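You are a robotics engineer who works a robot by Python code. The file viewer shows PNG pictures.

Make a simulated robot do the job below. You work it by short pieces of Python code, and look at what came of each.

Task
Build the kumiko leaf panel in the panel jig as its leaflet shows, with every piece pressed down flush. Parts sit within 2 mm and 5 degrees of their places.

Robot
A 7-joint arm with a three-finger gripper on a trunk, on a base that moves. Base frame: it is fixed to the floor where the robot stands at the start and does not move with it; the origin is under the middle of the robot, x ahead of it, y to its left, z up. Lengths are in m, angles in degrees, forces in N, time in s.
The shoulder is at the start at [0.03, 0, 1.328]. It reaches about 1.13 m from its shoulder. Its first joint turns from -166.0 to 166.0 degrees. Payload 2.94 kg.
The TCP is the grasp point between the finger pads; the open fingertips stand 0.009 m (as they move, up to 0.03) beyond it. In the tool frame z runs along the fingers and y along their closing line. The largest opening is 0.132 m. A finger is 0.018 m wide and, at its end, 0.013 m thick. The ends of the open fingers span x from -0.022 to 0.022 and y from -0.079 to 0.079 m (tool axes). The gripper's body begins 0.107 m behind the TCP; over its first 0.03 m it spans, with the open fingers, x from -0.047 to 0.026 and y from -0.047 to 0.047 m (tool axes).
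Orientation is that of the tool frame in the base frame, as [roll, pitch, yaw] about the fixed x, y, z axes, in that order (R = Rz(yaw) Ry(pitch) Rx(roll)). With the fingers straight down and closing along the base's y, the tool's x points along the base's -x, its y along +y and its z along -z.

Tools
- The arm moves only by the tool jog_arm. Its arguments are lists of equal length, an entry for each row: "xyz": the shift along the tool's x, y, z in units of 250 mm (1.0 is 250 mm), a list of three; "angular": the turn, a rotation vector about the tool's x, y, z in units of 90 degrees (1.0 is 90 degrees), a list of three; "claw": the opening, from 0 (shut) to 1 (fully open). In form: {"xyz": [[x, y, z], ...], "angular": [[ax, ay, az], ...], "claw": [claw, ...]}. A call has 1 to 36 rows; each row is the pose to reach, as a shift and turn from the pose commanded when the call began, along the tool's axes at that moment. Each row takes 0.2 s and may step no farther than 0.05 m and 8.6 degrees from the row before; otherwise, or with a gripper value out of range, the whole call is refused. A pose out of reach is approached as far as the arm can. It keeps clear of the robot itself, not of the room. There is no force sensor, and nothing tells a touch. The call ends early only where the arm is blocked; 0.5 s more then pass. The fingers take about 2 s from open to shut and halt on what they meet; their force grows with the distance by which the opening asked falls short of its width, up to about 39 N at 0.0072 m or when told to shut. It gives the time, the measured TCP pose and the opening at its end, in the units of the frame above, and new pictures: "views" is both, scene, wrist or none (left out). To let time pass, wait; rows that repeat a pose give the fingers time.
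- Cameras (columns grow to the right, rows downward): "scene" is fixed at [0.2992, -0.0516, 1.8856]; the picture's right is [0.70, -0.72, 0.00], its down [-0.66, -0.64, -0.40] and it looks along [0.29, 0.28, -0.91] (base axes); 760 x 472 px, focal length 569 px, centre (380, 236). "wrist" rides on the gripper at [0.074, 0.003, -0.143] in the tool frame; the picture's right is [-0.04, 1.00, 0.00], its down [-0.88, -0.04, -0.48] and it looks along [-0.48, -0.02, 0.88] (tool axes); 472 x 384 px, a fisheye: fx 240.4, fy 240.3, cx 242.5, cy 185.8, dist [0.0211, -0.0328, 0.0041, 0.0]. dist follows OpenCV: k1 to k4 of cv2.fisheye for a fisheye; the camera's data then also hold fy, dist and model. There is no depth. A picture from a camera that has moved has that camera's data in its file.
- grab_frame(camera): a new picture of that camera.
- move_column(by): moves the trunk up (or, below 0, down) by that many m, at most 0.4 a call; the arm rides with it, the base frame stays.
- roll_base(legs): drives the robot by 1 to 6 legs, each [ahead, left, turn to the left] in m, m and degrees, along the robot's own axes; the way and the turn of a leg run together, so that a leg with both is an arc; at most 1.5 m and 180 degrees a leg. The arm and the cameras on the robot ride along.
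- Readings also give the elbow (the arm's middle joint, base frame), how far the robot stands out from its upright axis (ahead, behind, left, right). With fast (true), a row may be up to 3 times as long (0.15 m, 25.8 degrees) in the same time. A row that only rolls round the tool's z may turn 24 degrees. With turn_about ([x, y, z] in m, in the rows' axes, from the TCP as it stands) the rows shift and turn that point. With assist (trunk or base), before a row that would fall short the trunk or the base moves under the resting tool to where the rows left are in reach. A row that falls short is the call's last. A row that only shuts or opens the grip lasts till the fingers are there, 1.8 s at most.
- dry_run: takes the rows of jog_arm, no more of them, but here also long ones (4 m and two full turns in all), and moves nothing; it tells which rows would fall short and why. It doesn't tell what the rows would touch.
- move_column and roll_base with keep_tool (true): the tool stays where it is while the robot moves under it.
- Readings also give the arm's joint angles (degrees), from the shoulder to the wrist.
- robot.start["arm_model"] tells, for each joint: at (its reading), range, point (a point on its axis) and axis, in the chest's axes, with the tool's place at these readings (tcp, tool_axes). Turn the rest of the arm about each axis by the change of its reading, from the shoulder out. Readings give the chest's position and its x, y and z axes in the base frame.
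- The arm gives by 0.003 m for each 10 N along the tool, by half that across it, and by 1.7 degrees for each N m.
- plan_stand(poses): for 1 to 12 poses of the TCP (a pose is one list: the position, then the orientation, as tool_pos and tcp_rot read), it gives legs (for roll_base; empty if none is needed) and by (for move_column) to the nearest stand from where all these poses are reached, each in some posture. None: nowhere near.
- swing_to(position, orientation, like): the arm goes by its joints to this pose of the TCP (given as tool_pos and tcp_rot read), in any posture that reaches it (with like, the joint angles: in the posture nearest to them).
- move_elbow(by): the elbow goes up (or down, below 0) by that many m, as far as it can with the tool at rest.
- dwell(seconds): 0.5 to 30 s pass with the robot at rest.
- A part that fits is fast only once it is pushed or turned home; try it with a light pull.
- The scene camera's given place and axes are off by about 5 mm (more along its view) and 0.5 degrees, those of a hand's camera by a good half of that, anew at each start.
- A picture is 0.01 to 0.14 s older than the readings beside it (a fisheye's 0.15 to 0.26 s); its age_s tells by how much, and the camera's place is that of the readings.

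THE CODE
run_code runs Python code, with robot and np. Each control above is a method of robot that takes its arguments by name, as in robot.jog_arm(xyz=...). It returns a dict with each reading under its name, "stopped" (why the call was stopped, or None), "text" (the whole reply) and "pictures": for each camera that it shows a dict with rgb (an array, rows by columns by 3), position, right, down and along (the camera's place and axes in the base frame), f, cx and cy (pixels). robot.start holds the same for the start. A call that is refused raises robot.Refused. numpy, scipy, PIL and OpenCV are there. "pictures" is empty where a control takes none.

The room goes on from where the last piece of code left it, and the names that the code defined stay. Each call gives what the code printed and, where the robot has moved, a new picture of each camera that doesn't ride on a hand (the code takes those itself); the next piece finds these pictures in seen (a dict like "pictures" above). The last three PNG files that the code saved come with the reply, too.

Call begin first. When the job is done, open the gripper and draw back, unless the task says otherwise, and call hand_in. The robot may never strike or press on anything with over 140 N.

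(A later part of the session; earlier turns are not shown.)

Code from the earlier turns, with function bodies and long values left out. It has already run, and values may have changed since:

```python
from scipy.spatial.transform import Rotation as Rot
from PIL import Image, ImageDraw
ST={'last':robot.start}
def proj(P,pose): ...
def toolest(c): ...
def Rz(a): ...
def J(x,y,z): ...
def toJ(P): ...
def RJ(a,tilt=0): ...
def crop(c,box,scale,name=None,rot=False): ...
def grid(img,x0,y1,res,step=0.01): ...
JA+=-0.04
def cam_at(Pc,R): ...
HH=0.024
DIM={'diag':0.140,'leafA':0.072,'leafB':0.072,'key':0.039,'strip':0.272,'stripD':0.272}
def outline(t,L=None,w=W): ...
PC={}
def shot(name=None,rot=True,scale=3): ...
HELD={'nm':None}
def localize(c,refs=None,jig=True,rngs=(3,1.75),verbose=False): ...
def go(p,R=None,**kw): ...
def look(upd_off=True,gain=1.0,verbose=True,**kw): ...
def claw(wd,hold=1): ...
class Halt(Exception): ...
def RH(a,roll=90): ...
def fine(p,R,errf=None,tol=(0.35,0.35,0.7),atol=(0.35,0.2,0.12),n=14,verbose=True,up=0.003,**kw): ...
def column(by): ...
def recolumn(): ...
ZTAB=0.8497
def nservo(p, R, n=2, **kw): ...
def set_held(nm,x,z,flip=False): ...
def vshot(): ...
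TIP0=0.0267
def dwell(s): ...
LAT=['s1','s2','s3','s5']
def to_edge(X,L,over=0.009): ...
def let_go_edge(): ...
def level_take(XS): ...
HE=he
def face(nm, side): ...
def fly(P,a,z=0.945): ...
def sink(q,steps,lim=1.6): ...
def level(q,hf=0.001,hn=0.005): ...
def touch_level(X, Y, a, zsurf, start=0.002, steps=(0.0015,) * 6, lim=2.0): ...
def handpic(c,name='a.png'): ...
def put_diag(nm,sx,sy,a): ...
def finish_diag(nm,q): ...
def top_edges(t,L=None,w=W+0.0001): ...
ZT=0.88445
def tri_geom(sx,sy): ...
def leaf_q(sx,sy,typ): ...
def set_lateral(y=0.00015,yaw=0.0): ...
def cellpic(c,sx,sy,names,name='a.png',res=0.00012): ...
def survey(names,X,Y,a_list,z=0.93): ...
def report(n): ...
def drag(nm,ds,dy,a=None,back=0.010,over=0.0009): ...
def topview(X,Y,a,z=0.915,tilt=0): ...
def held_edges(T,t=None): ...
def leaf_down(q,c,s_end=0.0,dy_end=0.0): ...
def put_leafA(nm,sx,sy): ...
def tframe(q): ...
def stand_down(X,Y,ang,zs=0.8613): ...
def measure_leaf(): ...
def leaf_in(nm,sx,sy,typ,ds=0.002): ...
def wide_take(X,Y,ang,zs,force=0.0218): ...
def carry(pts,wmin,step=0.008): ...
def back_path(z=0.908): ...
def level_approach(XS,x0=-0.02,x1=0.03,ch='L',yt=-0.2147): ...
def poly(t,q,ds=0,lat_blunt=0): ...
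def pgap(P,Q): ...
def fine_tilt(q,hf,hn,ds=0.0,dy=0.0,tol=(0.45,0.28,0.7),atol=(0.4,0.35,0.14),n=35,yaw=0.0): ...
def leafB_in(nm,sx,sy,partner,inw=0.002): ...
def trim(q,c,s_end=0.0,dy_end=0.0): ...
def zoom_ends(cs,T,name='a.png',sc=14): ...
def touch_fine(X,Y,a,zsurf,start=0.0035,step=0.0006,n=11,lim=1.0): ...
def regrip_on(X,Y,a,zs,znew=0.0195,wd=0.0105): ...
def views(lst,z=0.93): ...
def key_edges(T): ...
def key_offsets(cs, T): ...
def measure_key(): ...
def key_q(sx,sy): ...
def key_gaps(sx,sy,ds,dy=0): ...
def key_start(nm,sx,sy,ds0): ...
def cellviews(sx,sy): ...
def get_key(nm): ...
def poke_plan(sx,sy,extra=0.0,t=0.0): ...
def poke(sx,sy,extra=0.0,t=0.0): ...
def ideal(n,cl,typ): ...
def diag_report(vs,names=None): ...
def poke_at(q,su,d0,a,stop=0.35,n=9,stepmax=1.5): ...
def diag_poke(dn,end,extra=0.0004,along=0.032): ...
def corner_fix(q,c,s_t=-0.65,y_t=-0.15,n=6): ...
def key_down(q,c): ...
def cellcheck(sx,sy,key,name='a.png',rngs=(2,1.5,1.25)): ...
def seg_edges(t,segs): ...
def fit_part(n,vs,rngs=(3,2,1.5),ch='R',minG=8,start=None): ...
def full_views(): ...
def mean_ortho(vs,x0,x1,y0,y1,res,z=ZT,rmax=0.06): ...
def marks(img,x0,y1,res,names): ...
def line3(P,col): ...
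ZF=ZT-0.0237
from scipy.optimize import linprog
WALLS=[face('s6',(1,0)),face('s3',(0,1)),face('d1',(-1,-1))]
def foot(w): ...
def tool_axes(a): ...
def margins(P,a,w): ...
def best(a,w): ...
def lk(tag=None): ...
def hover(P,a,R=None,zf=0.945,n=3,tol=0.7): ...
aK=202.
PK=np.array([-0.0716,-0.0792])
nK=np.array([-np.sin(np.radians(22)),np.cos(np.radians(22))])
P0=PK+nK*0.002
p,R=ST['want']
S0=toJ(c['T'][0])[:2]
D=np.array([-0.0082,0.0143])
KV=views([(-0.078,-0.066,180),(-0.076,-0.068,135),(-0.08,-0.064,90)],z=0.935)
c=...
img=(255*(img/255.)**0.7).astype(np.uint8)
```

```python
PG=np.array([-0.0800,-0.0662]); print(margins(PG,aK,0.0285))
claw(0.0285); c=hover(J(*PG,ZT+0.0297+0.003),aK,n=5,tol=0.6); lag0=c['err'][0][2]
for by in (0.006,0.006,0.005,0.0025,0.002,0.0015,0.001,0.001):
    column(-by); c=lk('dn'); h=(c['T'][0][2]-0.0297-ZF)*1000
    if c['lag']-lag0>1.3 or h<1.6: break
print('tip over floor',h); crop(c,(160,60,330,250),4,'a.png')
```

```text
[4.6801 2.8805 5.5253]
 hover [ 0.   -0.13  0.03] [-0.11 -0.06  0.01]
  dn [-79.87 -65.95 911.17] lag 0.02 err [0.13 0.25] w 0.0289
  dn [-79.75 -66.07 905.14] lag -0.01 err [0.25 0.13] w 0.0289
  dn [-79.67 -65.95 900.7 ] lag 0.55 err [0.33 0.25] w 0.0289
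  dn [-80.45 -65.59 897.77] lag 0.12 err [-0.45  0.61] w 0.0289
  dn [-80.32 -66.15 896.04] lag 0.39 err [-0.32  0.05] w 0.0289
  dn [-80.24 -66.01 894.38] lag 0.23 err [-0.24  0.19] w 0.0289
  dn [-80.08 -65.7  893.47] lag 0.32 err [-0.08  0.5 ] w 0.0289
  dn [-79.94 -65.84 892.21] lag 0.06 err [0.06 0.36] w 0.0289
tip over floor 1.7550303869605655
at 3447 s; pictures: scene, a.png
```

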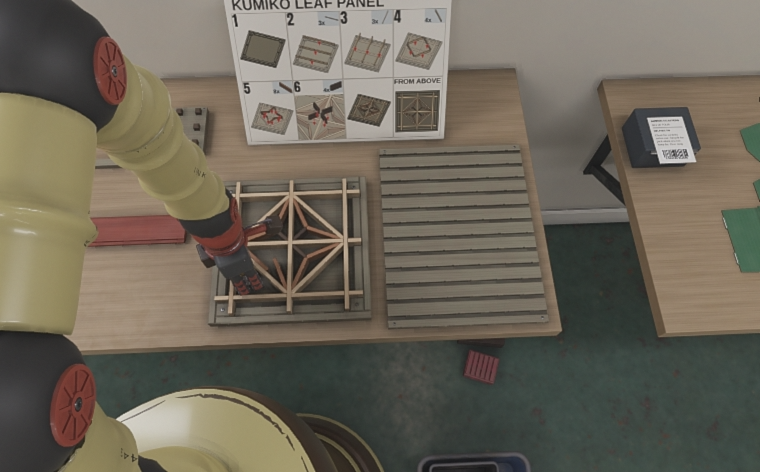

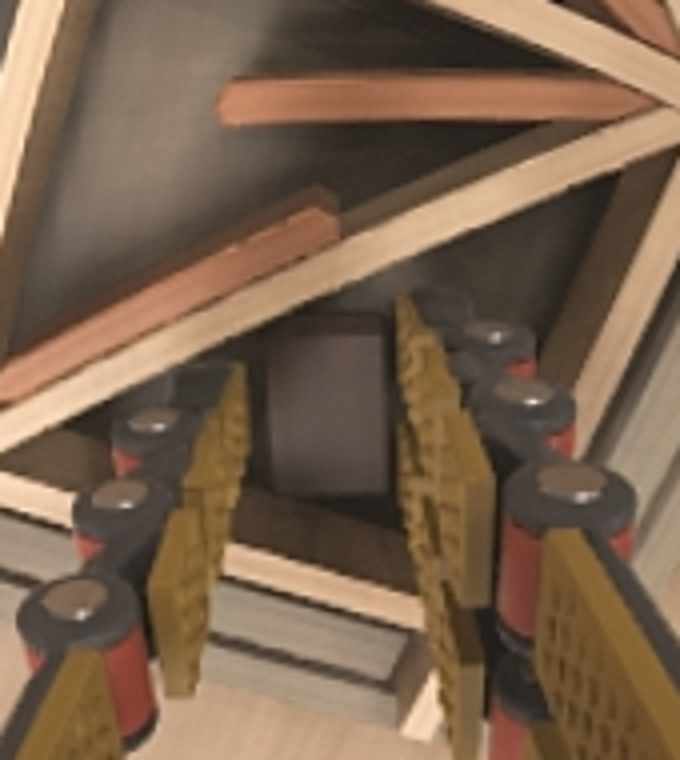

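```python
column(-0.0008); c=lk('dn'); claw(0.0215); dwell(0.8); w_=ST['last']['gripper_width']; print('wide grip',w_)
if not 0.0221<w_<0.0255: raise Halt('bad wide grip')
for by in (0.003,0.006,0.008,0.008,0.006):
    column(by); c=lk('up')
    if c['w']<0.0221: raise Halt('lost')
crop(c,(160,60,330,250),4,'a.png')
```

```text
dn [-79.86 -65.64 891.71] lag 0.36 err [0.14 0.56] w 0.0289
wide grip 0.0239
  up [-79.65 -66.77 894.91] lag 0.56 err [ 0.35 -0.57] w 0.0239
  up [-79.53 -66.72 900.16] lag -0.19 err [ 0.47 -0.52] w 0.0239
  up [-80.37 -67.17 908.62] lag 0.27 err [-0.37 -0.97] w 0.0239
  up [-80.27 -67.32 916.54] lag 0.19 err [-0.27 -1.12] w 0.0239
  up [-80.08 -66.61 922.87] lag 0.52 err [-0.08 -0.41] w 0.0239
at 3457 s; pictures: scene, a.png
```

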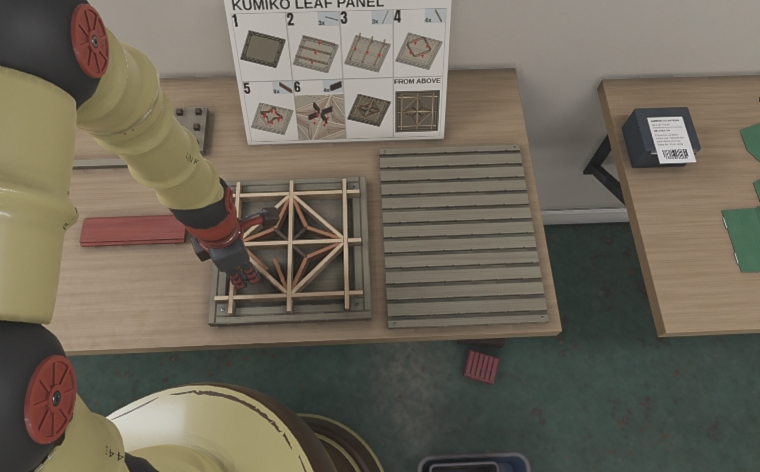

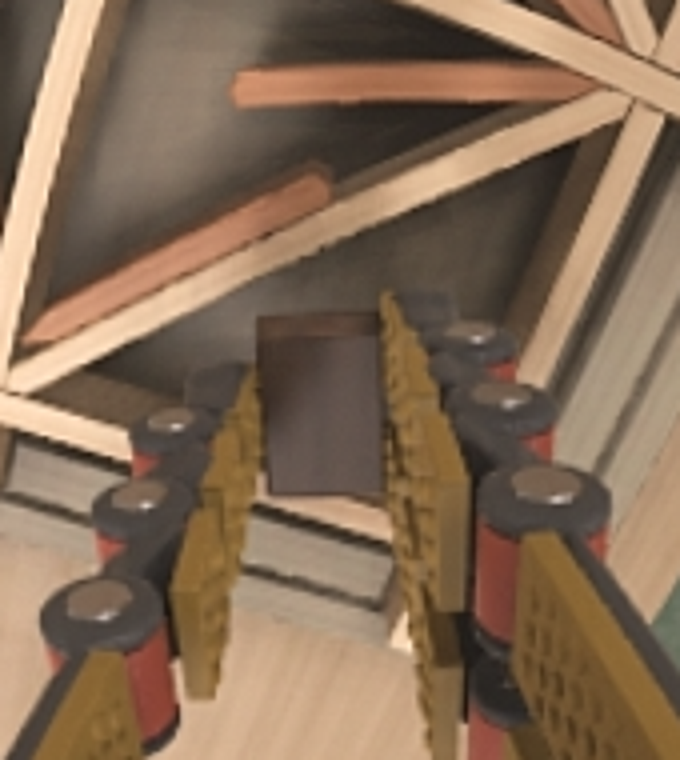

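```python
column(0.008)
carry([(J(-0.13,-0.08,0.931),195),(J(-0.21,-0.10,0.931),180),(J(-0.26,-0.12,0.90),180),(J(-0.40,-0.15,ZTAB+0.0298+0.009),180)],0.0224)
c=to_edge(-0.40,0.07,over=0.0087); crop(c,(170,60,315,250),4,'b.png'); print(ST['last']['gripper_width'])
```

```text
carried 0.0239
 edge err [ 0.99 -0.23 -3.05] [0.19 0.16 0.53] -0.17 30
 edge err [-0.54 -0.92 -0.71] [0.21 0.08 0.46] -0.56 30
 edge err [-1.1  -0.36  0.21] [0.2  0.13 0.48] -0.2 30
0.0239
at 3478 s; pictures: scene, b.png
```

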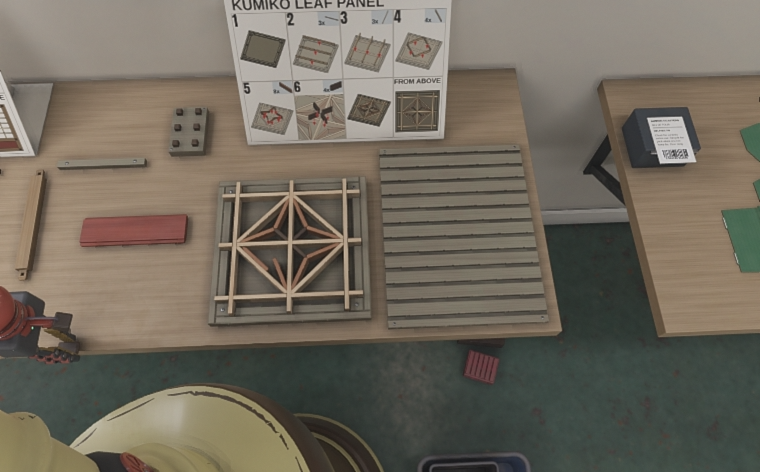

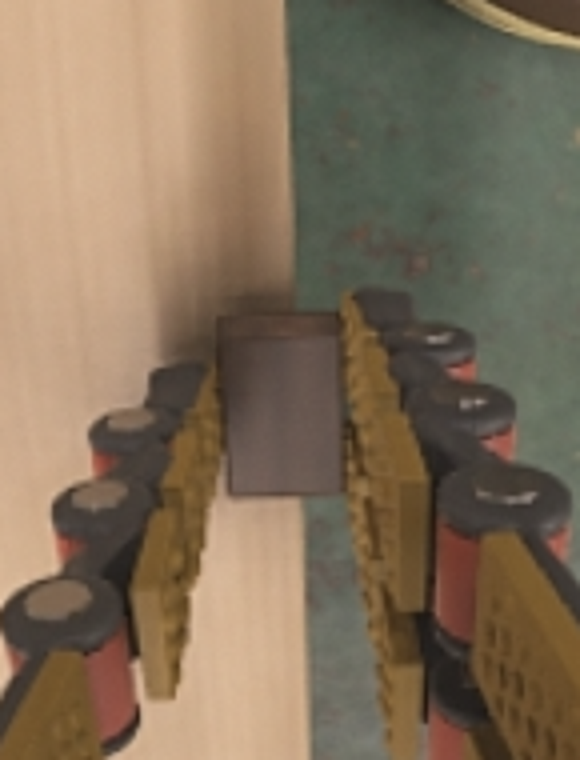

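```python
c=let_go_edge(); crop(c,(170,60,315,250),4,'a.png')
XS=-0.401
claw(0.016); recolumn()
go(J(XS,-0.20,0.93),RH(180,30)); go(J(XS,-0.245,0.90),RH(180,60)); go(J(XS,-0.245,0.8540),RH(180,90))
c=nservo(J(XS,-0.232,0.8540),RH(180,90),n=3)
def side_pic(c,zd,name):
    box=(205,110,275,200); sc=10; im=crop(c,box,sc); im=Image.fromarray((255*(np.array(im)/255.)**0.7).astype(np.uint8)); d=ImageDraw.Draw(im)
    o=outline('key'); px=proj(np.c_[o,np.full(len(o),zd)],HE); pts=[((u-box[0]+.5)*sc,(v-box[1]+.5)*sc) for u,v in px]; d.line(pts+pts[:1],fill=(0,255,0)); im.save(name)
side_pic(c,0.038,'b.png')
```

```text
n-servo err [ 0.23  0.57 -0.08] [ 0.13 -0.04 -0.07]
at 3494 s; pictures: scene, a.png, b.png
```

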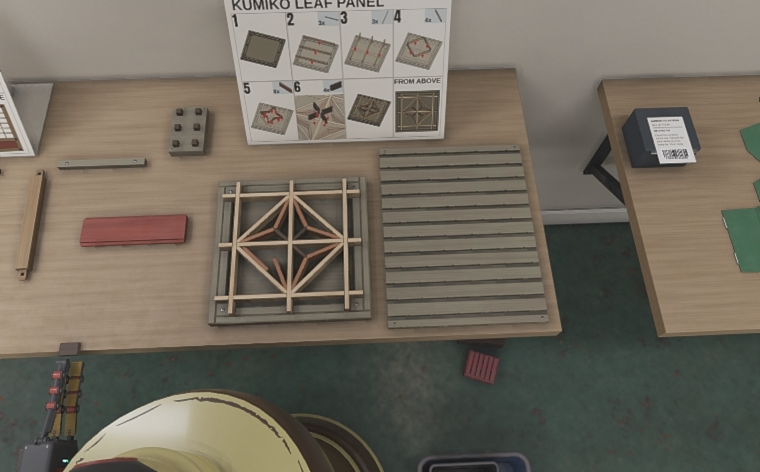

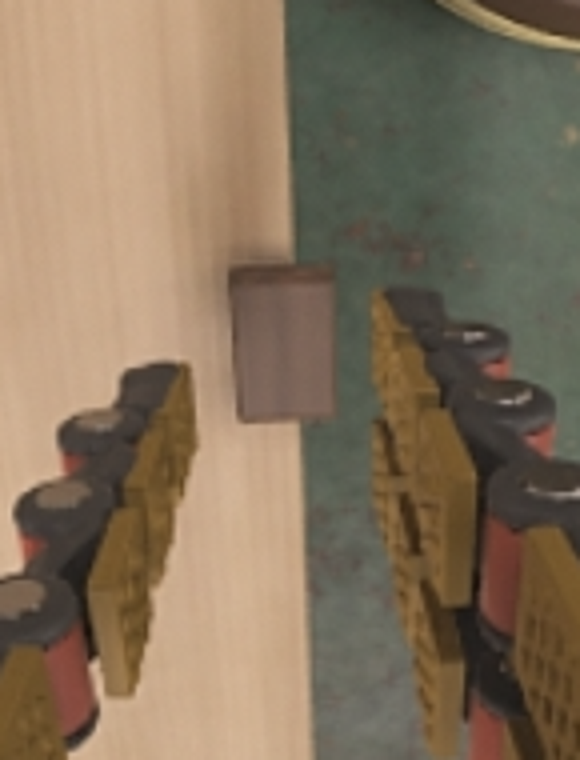

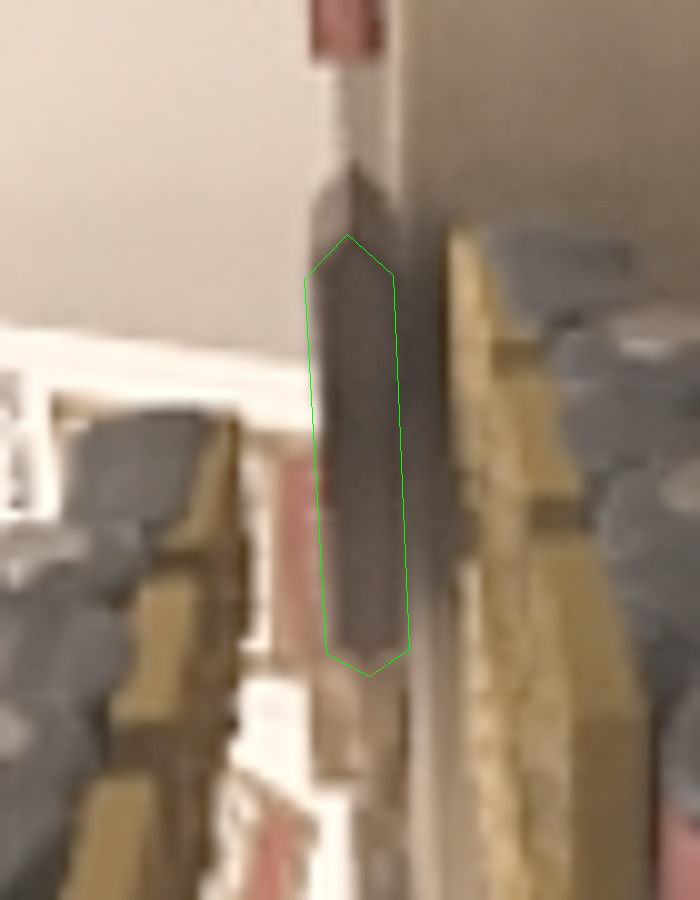

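```python
go(J(XS,-0.2144,0.8540),RH(180,90),step=0.004); dwell(0.8); c=shot(); print(np.round(toJ(toolest(c)[0])*1000,2)); side_pic(c,0.0205,'b.png')
c=level_take(XS); set_held('k4',0.001,0.021); HELD['sx']=1
go(J(-0.15,-0.1,0.97),RJ(180)); touch_level(0.053,-0.1062,180,ZT,start=0.005,lim=1.2,steps=(0.001,)*12); cs=measure_key()
```

```text
[-400.92 -215.33  853.66]
grip 0.0069
 touch lag 1.66 z 26.66 was 21.0 pitch -0.11 was -0.0
 near [-0.93 -0.44] 20 far [-1.27 -0.42] 20
 in hand [-0.1   0.15 26.66] w 0.0067
at 3521 s; pictures: scene, b.png, a.png
```

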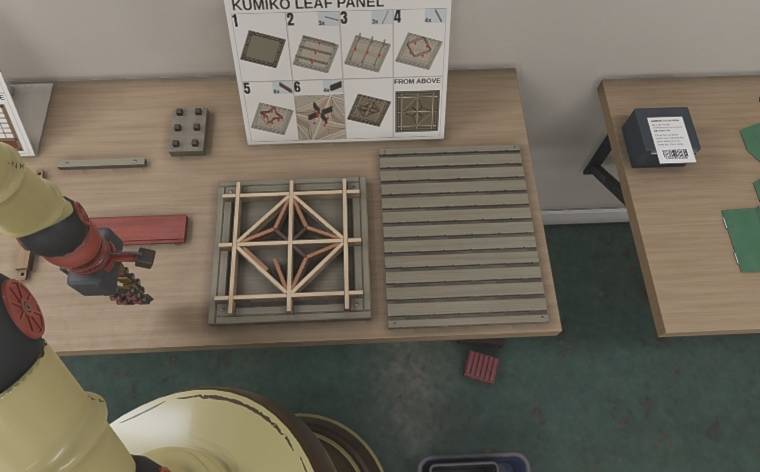

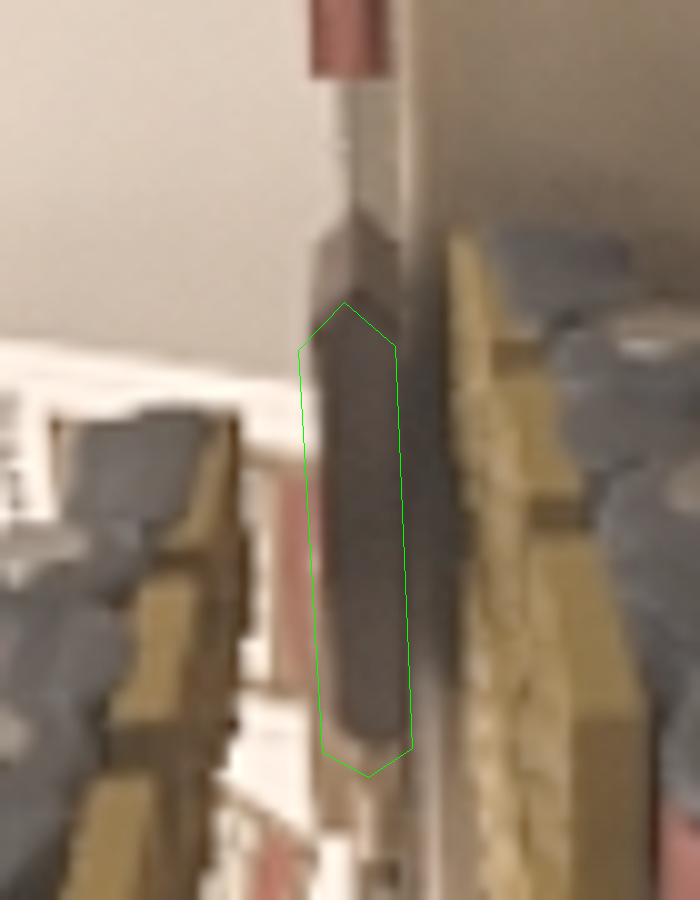

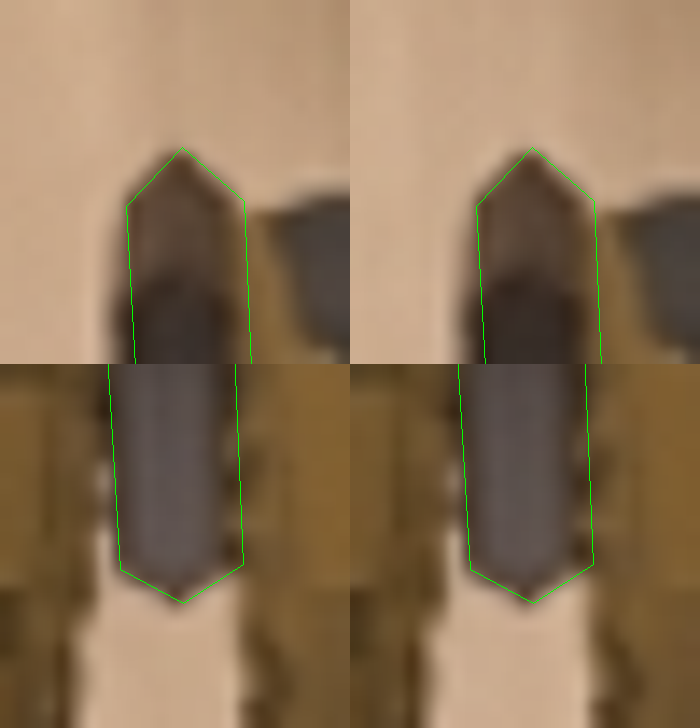

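```python
set_held('k4',0.001,0.0215)
c,out=touch_fine(0.053,-0.1062,180,ZT,start=0.004,step=0.0008,n=12,lim=1.4)
```

```text
lag0 0.15 [(25.16, 0.32), (24.55, 0.51), (23.99, 0.75), (22.94, 0.49), (22.68, 1.03), (22.6, 1.75)]
at 3535 s; pictures: scene
```

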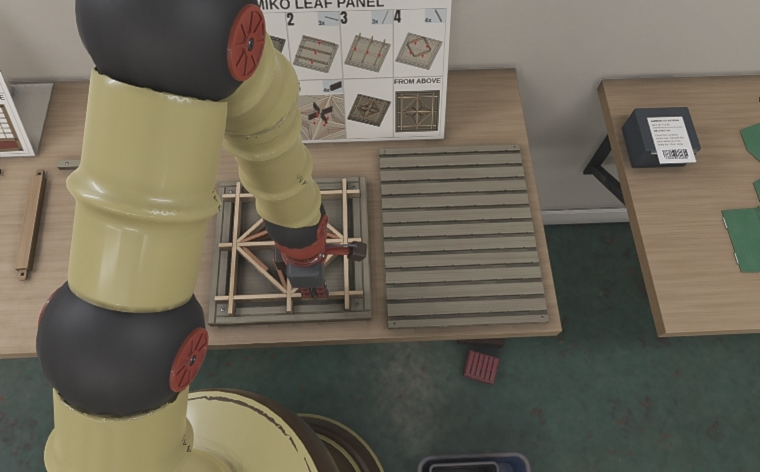

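```python
set_held('k4',0.0005,0.0226); R=RJ(180)
fly(J(-0.26,-0.09,0),180,0.955); recolumn()
zt_=ZTAB+HH+0.0226; c=nservo(J(-0.26,-0.09,zt_+0.003),R,n=3); out=[]
for i in range(8):
    column(-0.0008); dwell(0.6); T=toolest(shot()); lag=(T[0][2]-ST['want'][0][2])*1000; out.append((round(float(T[0][2]-ZTAB-HH)*1000,2),round(float(lag),2)))
    if lag>1.3 and T[0][2]<zt_+0.001: break
print(out); column(0.001); claw(0.0105); dwell(0.8); c1=shot(); crop(c1,(190,80,295,230),4,'b.png')
column(-0.0042); dwell(0.6); T=toolest(shot()); zn=T[0][2]-ZTAB-HH; claw(0.003); dwell(1.0); print('grip',ST['last']['gripper_width'],zn)
p,R=ST['want']; go(p+[0,0,0.012],step=0.006); go([p[0],p[1],0.955]); set_held('k4',0.0005,zn)
c,out=touch_fine(0.053,-0.1062,180,ZT,start=0.003,step=0.0008,n=12,lim=1.4)
hp,hR=HELD['T']; HELD['T']=HELD['T0']=(np.array([hp[0],hp[1],out[-1][0]*1e-3]),hR); cs=measure_key()
```

```text
n-servo err [ 0.79  0.16 -0.51] [-0.09 -0.09 -0.02]
[(25.09, 0.29), (22.67, -1.33), (22.72, -0.48), (22.51, 0.11), (22.5, 0.9), (22.52, 1.72)]
grip 0.007 0.017798435554896262
 lag0 0.76 [(20.45, -0.32), (19.64, -0.32), (18.82, -0.34), (18.36, -0.0), (17.57, 0.01), (17.58, 0.82), (17.55, 1.59)]
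 near [ 0.03 -0.56] 20 far [ 0.82 -0.21] 20
 in hand [ 0.93  0.15 17.55] w 0.007
at 3580 s; pictures: scene, b.png, a.png
```

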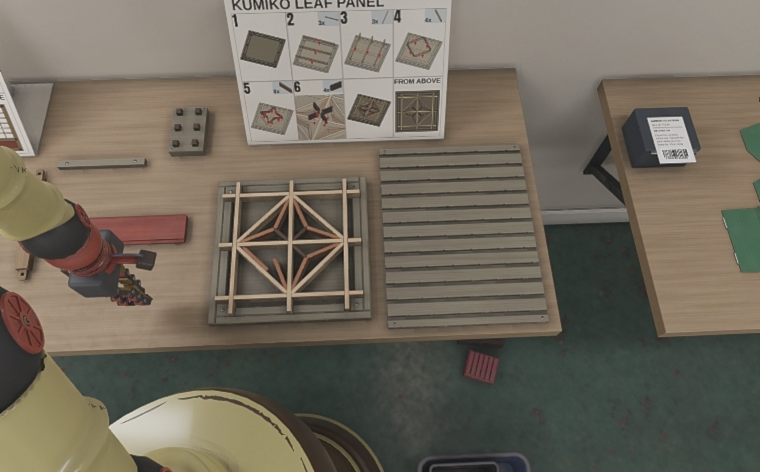

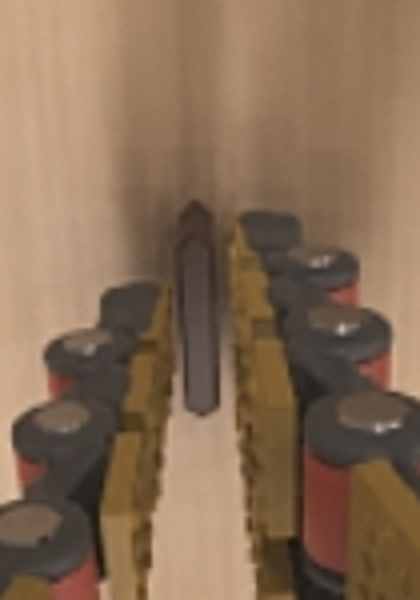

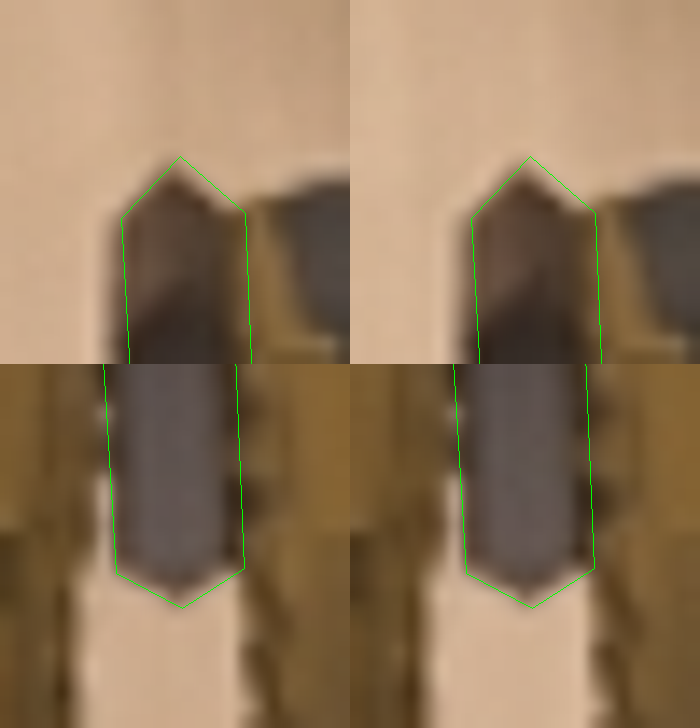

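```python
set_lateral(y=-0.00015)
def views(lst,z=None):
    z=z or (0.95 if HELD['nm'] else 0.935); vs=[]
    for X,Y,a in lst:
        R=RJ(a); p=cam_at(J(X,Y,0),R); fly(p,a,z); vs.append(vshot())
    for c in vs: localize(c,refs=LAT,jig=False)
    return vs
PC['l2']['q']=np.array([-0.06655,-0.0296,ZT,134.8])
V3=views([(-0.043,-0.052,180),(-0.05,-0.045,135),(-0.04,-0.045,90)])
fit_part('l2',V3,start=PC['l2']['q']); fit_part('l8',V3); diag_report(V3,['d1'])
print(np.round(poly('leafA',PC['l2']['q'])*1000,2))
def outl(img,x0,y1,res,polys):
    im=Image.fromarray(img); d=ImageDraw.Draw(im)
    for P,col in polys:
        pts=[((p_[0]-x0)/res,(y1-p_[1])/res) for p_ in P]; d.line(pts+pts[:1],fill=col)
    return im
outl(mean_ortho(V3,-0.11,0.0,-0.11,0.0,0.00012,rmax=0.2),-0.11,0.0,0.00012,[(poly('leafA',PC['l2']['q']),(0,255,0)),(poly('leafB',PC['l8']['q']),(0,255,0)),(poly('diag',PC['d1']['q']),(0,100,255))]).save('a.png')
```

```text
l2 along -2.78 lat 12.24 ang -21.97 | centre 12.55 | lat sharp -1.38 blunt 25.86 [42, 48, 24]
l8 along  0.11 lat  0.23 ang -1.29 | centre 0.26 | lat sharp -0.57 blunt  1.03 [48, 16, 24]
d1 (-1, -1) outward offset at x-end -0.42, y-end -0.11
[[-92.1   -4.77]
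 [-88.52 -13.19]
 [-44.91 -56.01]
 [-41.42 -54.53]
 [-40.64 -50.39]
 [-83.62  -8.19]]
at 3590 s; pictures: scene, a.png
```

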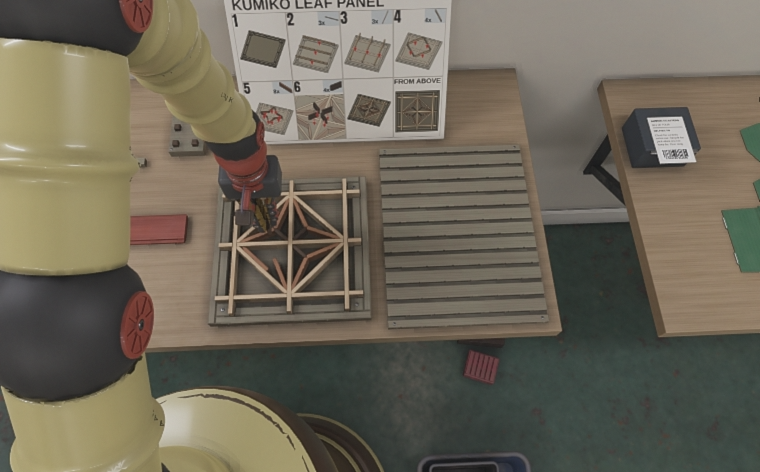

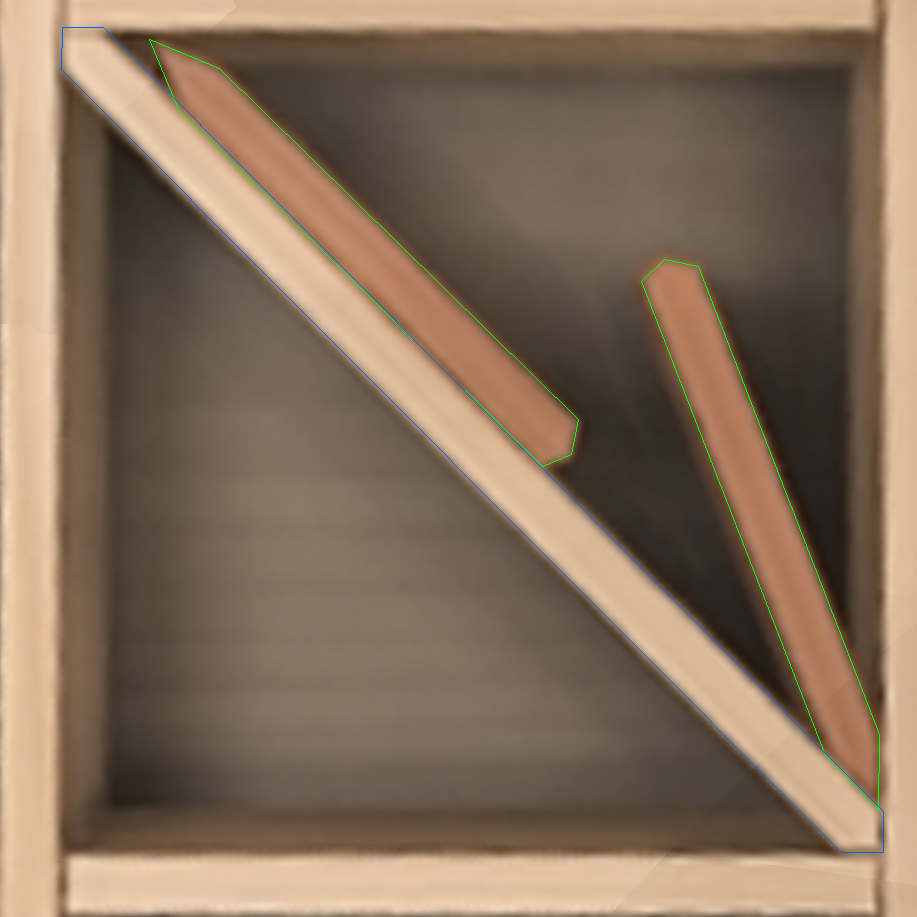

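```python
TT=np.array([1,-1])/2**0.5; UU=np.array([1,1])/2**0.5
n_,d_=face('d1',(1,1)); U0=(d_-(n_@TT)*0.009)/(n_@UU)
tu=lambda P:np.array([np.array(P)[...,:2]@TT,np.array(P)[...,:2]@UU-U0]).T*1000
xy=lambda t,u:TT*t*1e-3+UU*(u*1e-3+U0)
print('leaf',np.round(tu(poly('leafA',PC['l2']['q'])),2),'l8',np.round(tu(poly('leafB',PC['l8']['q'])),2))
def pitch_pose(t,u,heading,pitch,depth,lift=0.0):
    Rp=Rz(JA+heading)@Rot.from_euler('y',pitch,degrees=True).as_matrix(); B=J(*xy(t,u),ZT)-Rp[:,2]*depth*1e-3/Rp[2,2]+[0,0,lift*1e-3]
    top=B-Rp@[DIM['key']/2,0,-HH]; Rt=Rp@HELD['T'][1].T; return top-Rt@HELD['T'][0],Rt,B
def front(T):
    Rp=T[1]@HELD['T'][1]; B=T[0]+T[1]@HELD['T'][0]+Rp@[DIM['key']/2,0,-HH]; F=B+Rp[:,2]*(ZT-B[2])/Rp[2,2]
    return B,tu(toJ(F)),(ZT-B[2])*1000
def plook(tag=''):
    c=lk(); B,F,dp=front(c['T']); c['F']=F; c['dp']=dp; print(' ',tag,'front t,u',np.round(F,2),'depth',round(dp,2),'lag',round(c['lag'],2),'w',c['w']); return c
def pitch_hover(t,u,heading,pitch,depth,lift,tol=0.45):
    p,R,B=pitch_pose(t,u,heading,pitch,depth,lift); a=(heading+180+90)%360-90
    fly(p,a,0.96); recolumn(); go([p[0],p[1],0.96],R); go(p+[0,0,0.006],R)
    errf=lambda T:(Rz(-JA)@(front(T)[0]-B)*1000,R.T@Rot.from_matrix(T[1]@R.T).as_rotvec(degrees=True))
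    c=fine(p,R,errf=errf,tol=(tol,tol,0.8),atol=(0.8,0.8,0.8),n=25,refs=LAT,jig=False)
    if not c['good']: raise Halt('no fine')
    return c
c=pitch_hover(12.0,1.4,177,25,4.5,8.5)
column(-0.0045); c=plook('dn'); column(-(4.5-c['dp'])*1e-3); c=plook('dn')
crop(c,(190,80,295,200),8,'a.png')
```

```text
leaf [[-61.75   3.07]
 [-53.27  -0.36]
 [  7.85   0.21]
 [  9.27   3.72]
 [  6.9    7.2 ]
 [-53.33   6.64]] l8 [[65.55 -0.52]
 [59.23  6.09]
 [ 4.11 30.39]
 [ 0.56 28.13]
 [ 0.47 24.34]
 [56.4  -0.31]]
 fine 2 pos [-0.07  0.33  0.8 ] [-0.07 -0.06  0.12] OK
  dn front t,u [13.73  2.96] depth 0.07 lag 0.43 w 0.007
  dn front t,u [11.61  1.68] depth 4.26 lag 0.67 w 0.007
at 3607 s; pictures: scene, a.png
```

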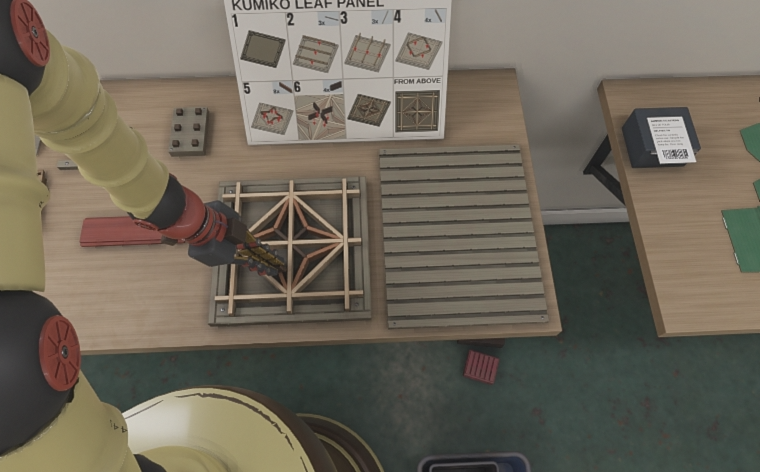

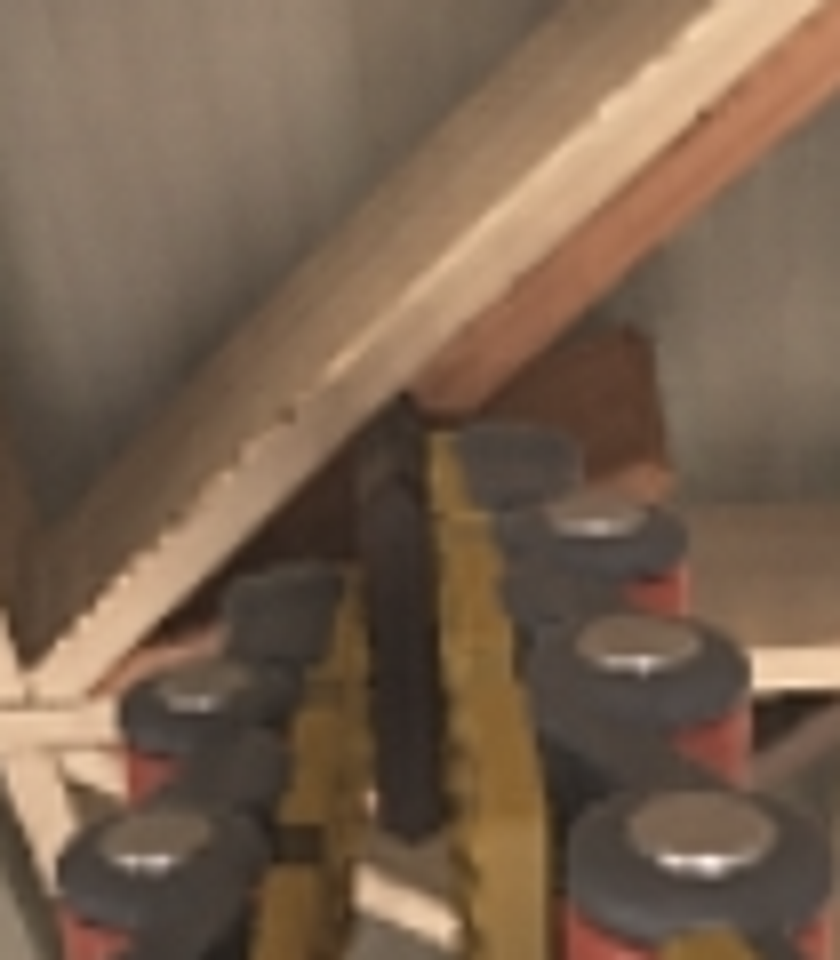

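```python
def pmove(dt,du,dz=0):
    p,R=ST['want']; go(p+Rz(JA)@[*((TT*dt+UU*du)*1e-3),dz*1e-3],R,step=0.0015)
pics=[]
for t_,u_ in ((9.3,1.0),(7.6,1.0),(6.4,1.2)):
    pmove(t_-c['F'][0],(u_-c['F'][1])*0.7); c=plook('along')
pics.append(c)
for k in range(3):
    pmove(-0.5,1.5); c=plook('out'); pics.append(c)
Image.fromarray(np.vstack([np.hstack([np.array(crop(c_,(215,60,320,150),5)) for c_ in pics[i:i+2]]) for i in (0,2)])).save('a.png')
```

```text
along front t,u [10.11  0.93] depth 4.07 lag 0.86 w 0.007
  along front t,u [7.18 0.64] depth 5.17 lag -0.24 w 0.007
  along front t,u [6.55 1.15] depth 5.58 lag -0.65 w 0.007
  out front t,u [6.68 2.58] depth 5.03 lag -0.11 w 0.007
  out front t,u [6.06 3.9 ] depth 5.12 lag -0.19 w 0.007
  out front t,u [5.83 5.09] depth 5.14 lag -0.21 w 0.007
at 3616 s; pictures: scene, a.png
```

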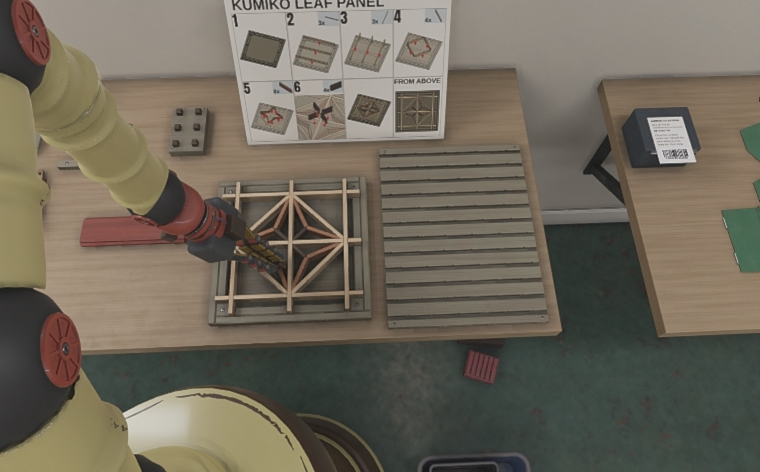

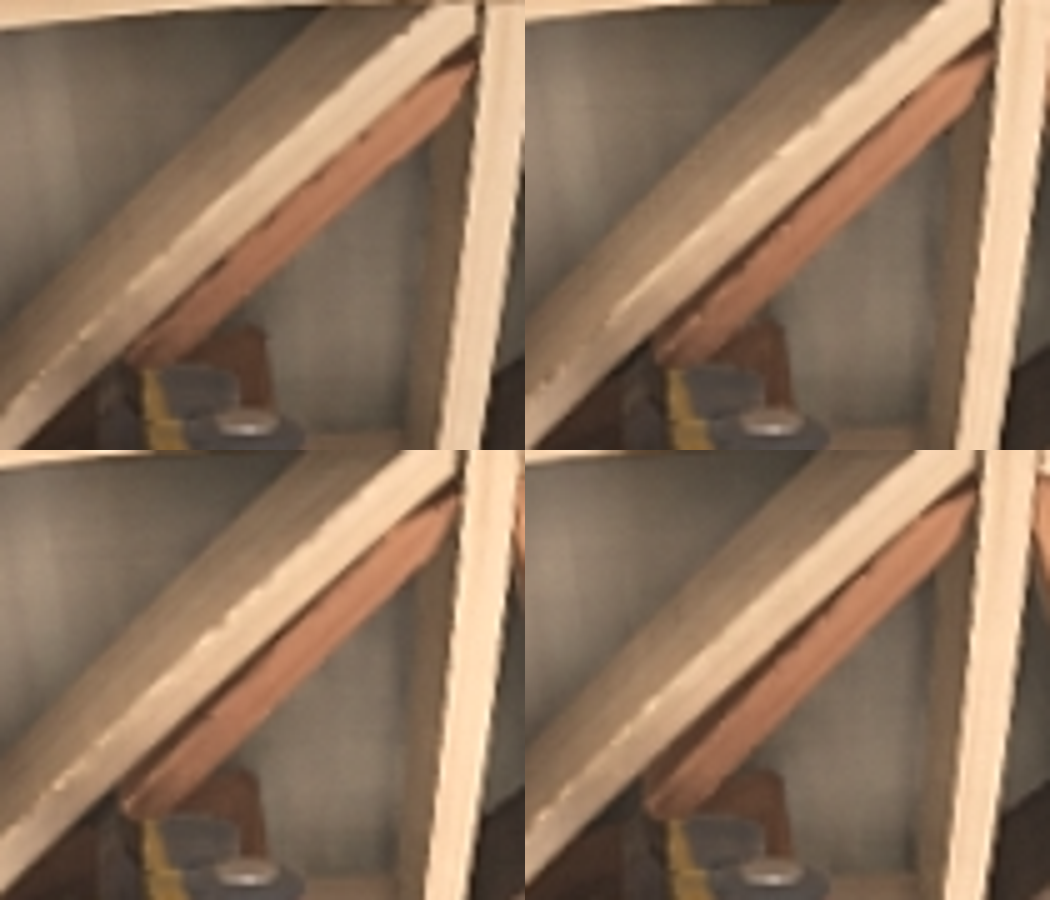

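```python
pics=[]
column(0.001); c=plook('up')
for u_ in (6.5,8.0,9.3,10.5):
    t_=5.8-(u_-5.1)*0.31
    pmove(t_-c['F'][0],u_-c['F'][1]); c=plook('out'); pics.append(c)
Image.fromarray(np.vstack([np.hstack([np.array(crop(c_,(215,60,320,150),5)) for c_ in pics[i:i+2]]) for i in (0,2)])).save('b.png')
pmove(1.0,-1.0); column(0.012); p,R=ST['want']; go([p[0],p[1],0.96],R); go([p[0],p[1],0.96],RJ(0))
V3=views([(-0.043,-0.048,0),(-0.05,-0.04,45),(-0.04,-0.045,90)])
outl(mean_ortho(V3,-0.11,0.0,-0.11,0.0,0.00012,rmax=0.2),-0.11,0.0,0.00012,[(poly('leafA',PC['l2']['q']),(0,255,0)),(poly('leafB',PC['l8']['q']),(0,255,0)),(poly('diag',PC['d1']['q']),(0,100,255))]).save('a.png')
```

```text
up front t,u [5.74 5.25] depth 4.57 lag -0.65 w 0.007
  out front t,u [5.56 6.73] depth 4.16 lag -0.23 w 0.007
  out front t,u [4.99 7.48] depth 4.3 lag -0.38 w 0.007
  out front t,u [4.37 9.99] depth 4.26 lag -0.34 w 0.007
  out front t,u [ 4.08 10.61] depth 3.94 lag -0.01 w 0.007
at 3634 s; pictures: scene, b.png, a.png
```

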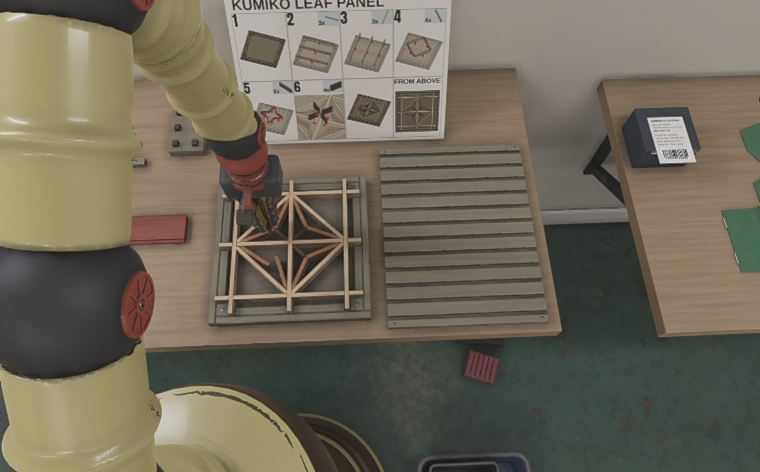

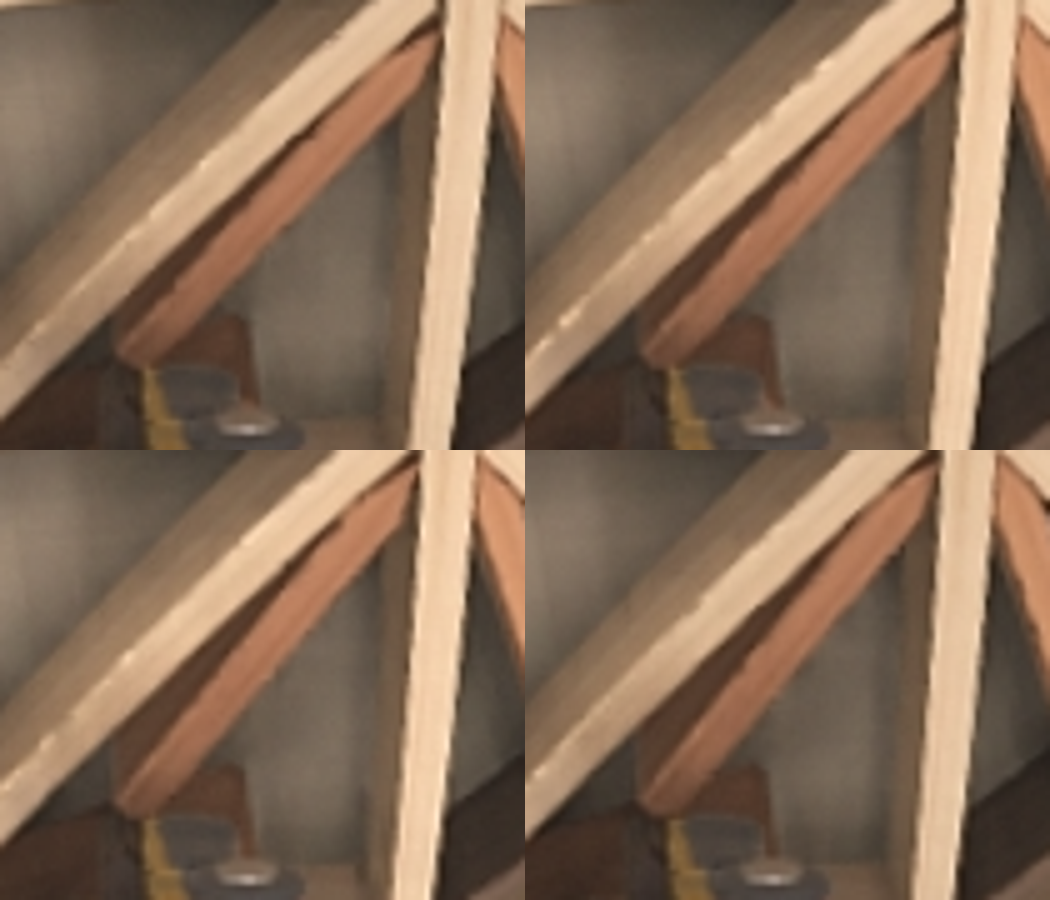

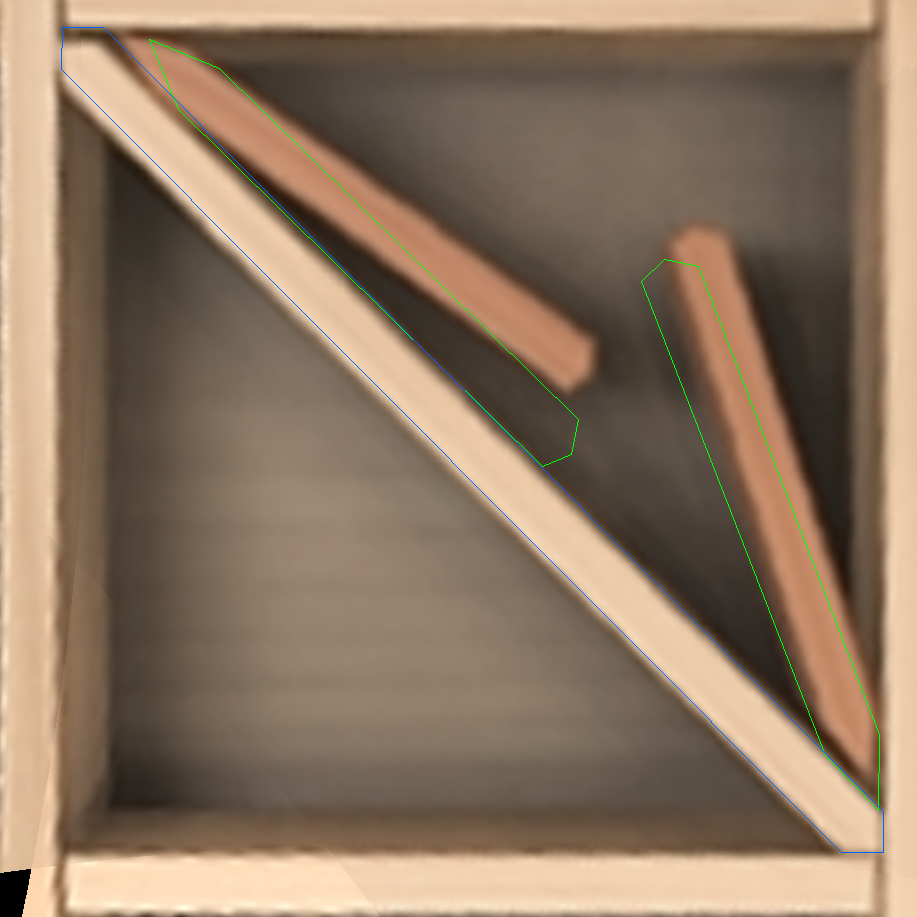

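```python
def q_from(sh,bl):
    sh=np.array(sh)*1e-3; bl=np.array(bl)*1e-3; d=(sh-bl)/np.linalg.norm(sh-bl); return np.array([*(bl+d*DIM['leafA']/2),ZT,(np.degrees(np.arctan2(d[1],d[0]))+90)%360-90])
fit_part('l2',V3,start=q_from((-95.4,-4.0),(-38.8,-44.6))); fit_part('l8',V3,start=q_from((-5.6,-94.2),(-27,-27.1))); diag_report(V3,['d1'])
print(np.round(poly('leafB',PC['l8']['q'])*1000,2)); print(np.round(poly('leafB',PC['l8']['nom'])*1000,2))
def gaps(q):
    K=poly('key',q); g={n:pgap(K,poly(PC[n]['t'],PC[n]['q'])) for n in ('l2','l8')}; g['d1']=pgap(K,poly('diag',PC['d1']['q']))
    for n in ('s2','s5'): g[n]=pgap(K,poly('strip',PC[n]['q']))
    return {k:round(float(v),1) for k,v in g.items()}
# poker side parallel to l8's inner bevel
P8=poly('leafB',PC['l8']['q']); e8=P8[2]-P8[3]; h8=np.degrees(np.arctan2(e8[1],e8[0])); print('bevel heading',h8)
tgt=PC['l8']['nom'].copy(); T8=poly('leafB',tgt,ds=0.0002,lat_blunt=-0.0007); D8=(T8[2]+T8[3])/2-(P8[2]+P8[3])/2; print('needed',np.round(D8*1000,2))
hP=h8+2; nP=(Rz(hP)@[0,1,0])[:2]; tP=(Rz(hP)@[1,0,0])[:2]
c_contact=(P8[2]+P8[3])/2+nP*0.0035-tP*0.003
q_s=np.array([*(c_contact+nP*0.003),ZT,hP]); q_e=np.array([*(c_contact+D8),ZT,hP]); print(np.round(q_s*1000,1),gaps(q_s),gaps(q_e))
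outl(mean_ortho(V3,-0.11,0.0,-0.11,0.0,0.00012,rmax=0.2),-0.11,0.0,0.00012,[(poly('leafA',PC['l2']['q']),(0,255,0)),(P8,(0,255,0)),(T8,(255,255,0)),(poly('diag',PC['d1']['q']),(0,100,255)),(poly('key',q_s),(255,0,255)),(poly('key',q_e),(255,0,0))]).save('a.png')
```

```text
l2 along  0.37 lat  7.57 ang -13.25 | centre 7.58 | lat sharp -0.65 blunt 15.78 [48, 48, 24]
l8 along -2.28 lat  2.59 ang -5.07 | centre 3.45 | lat sharp -0.55 blunt  5.73 [48, 0, 24]
d1 (-1, -1) outward offset at x-end 1.03, y-end -0.10
[[ -5.57 -94.98]
 [ -4.76 -85.87]
 [-22.8  -28.4 ]
 [-26.84 -27.22]
 [-29.75 -29.65]
 [-11.44 -87.97]]
[[ -4.14 -97.  ]
 [ -4.14 -87.86]
 [-27.19 -32.21]
 [-31.32 -31.39]
 [-34.   -34.07]
 [-10.61 -90.54]]
bevel heading -16.317562315005897
needed [-4.99 -4.44]
[   -26.1    -20.8    884.4 -14317.6] {'l2': 14.2, 'l8': 2.9, 'd1': 27.6, 's2': 9.9, 's5': 3.6} {'l2': 4.9, 'l8': -5.6, 'd1': 18.4, 's2': 17.2, 's5': 9.4}
at 3634 s; pictures: a.png
```

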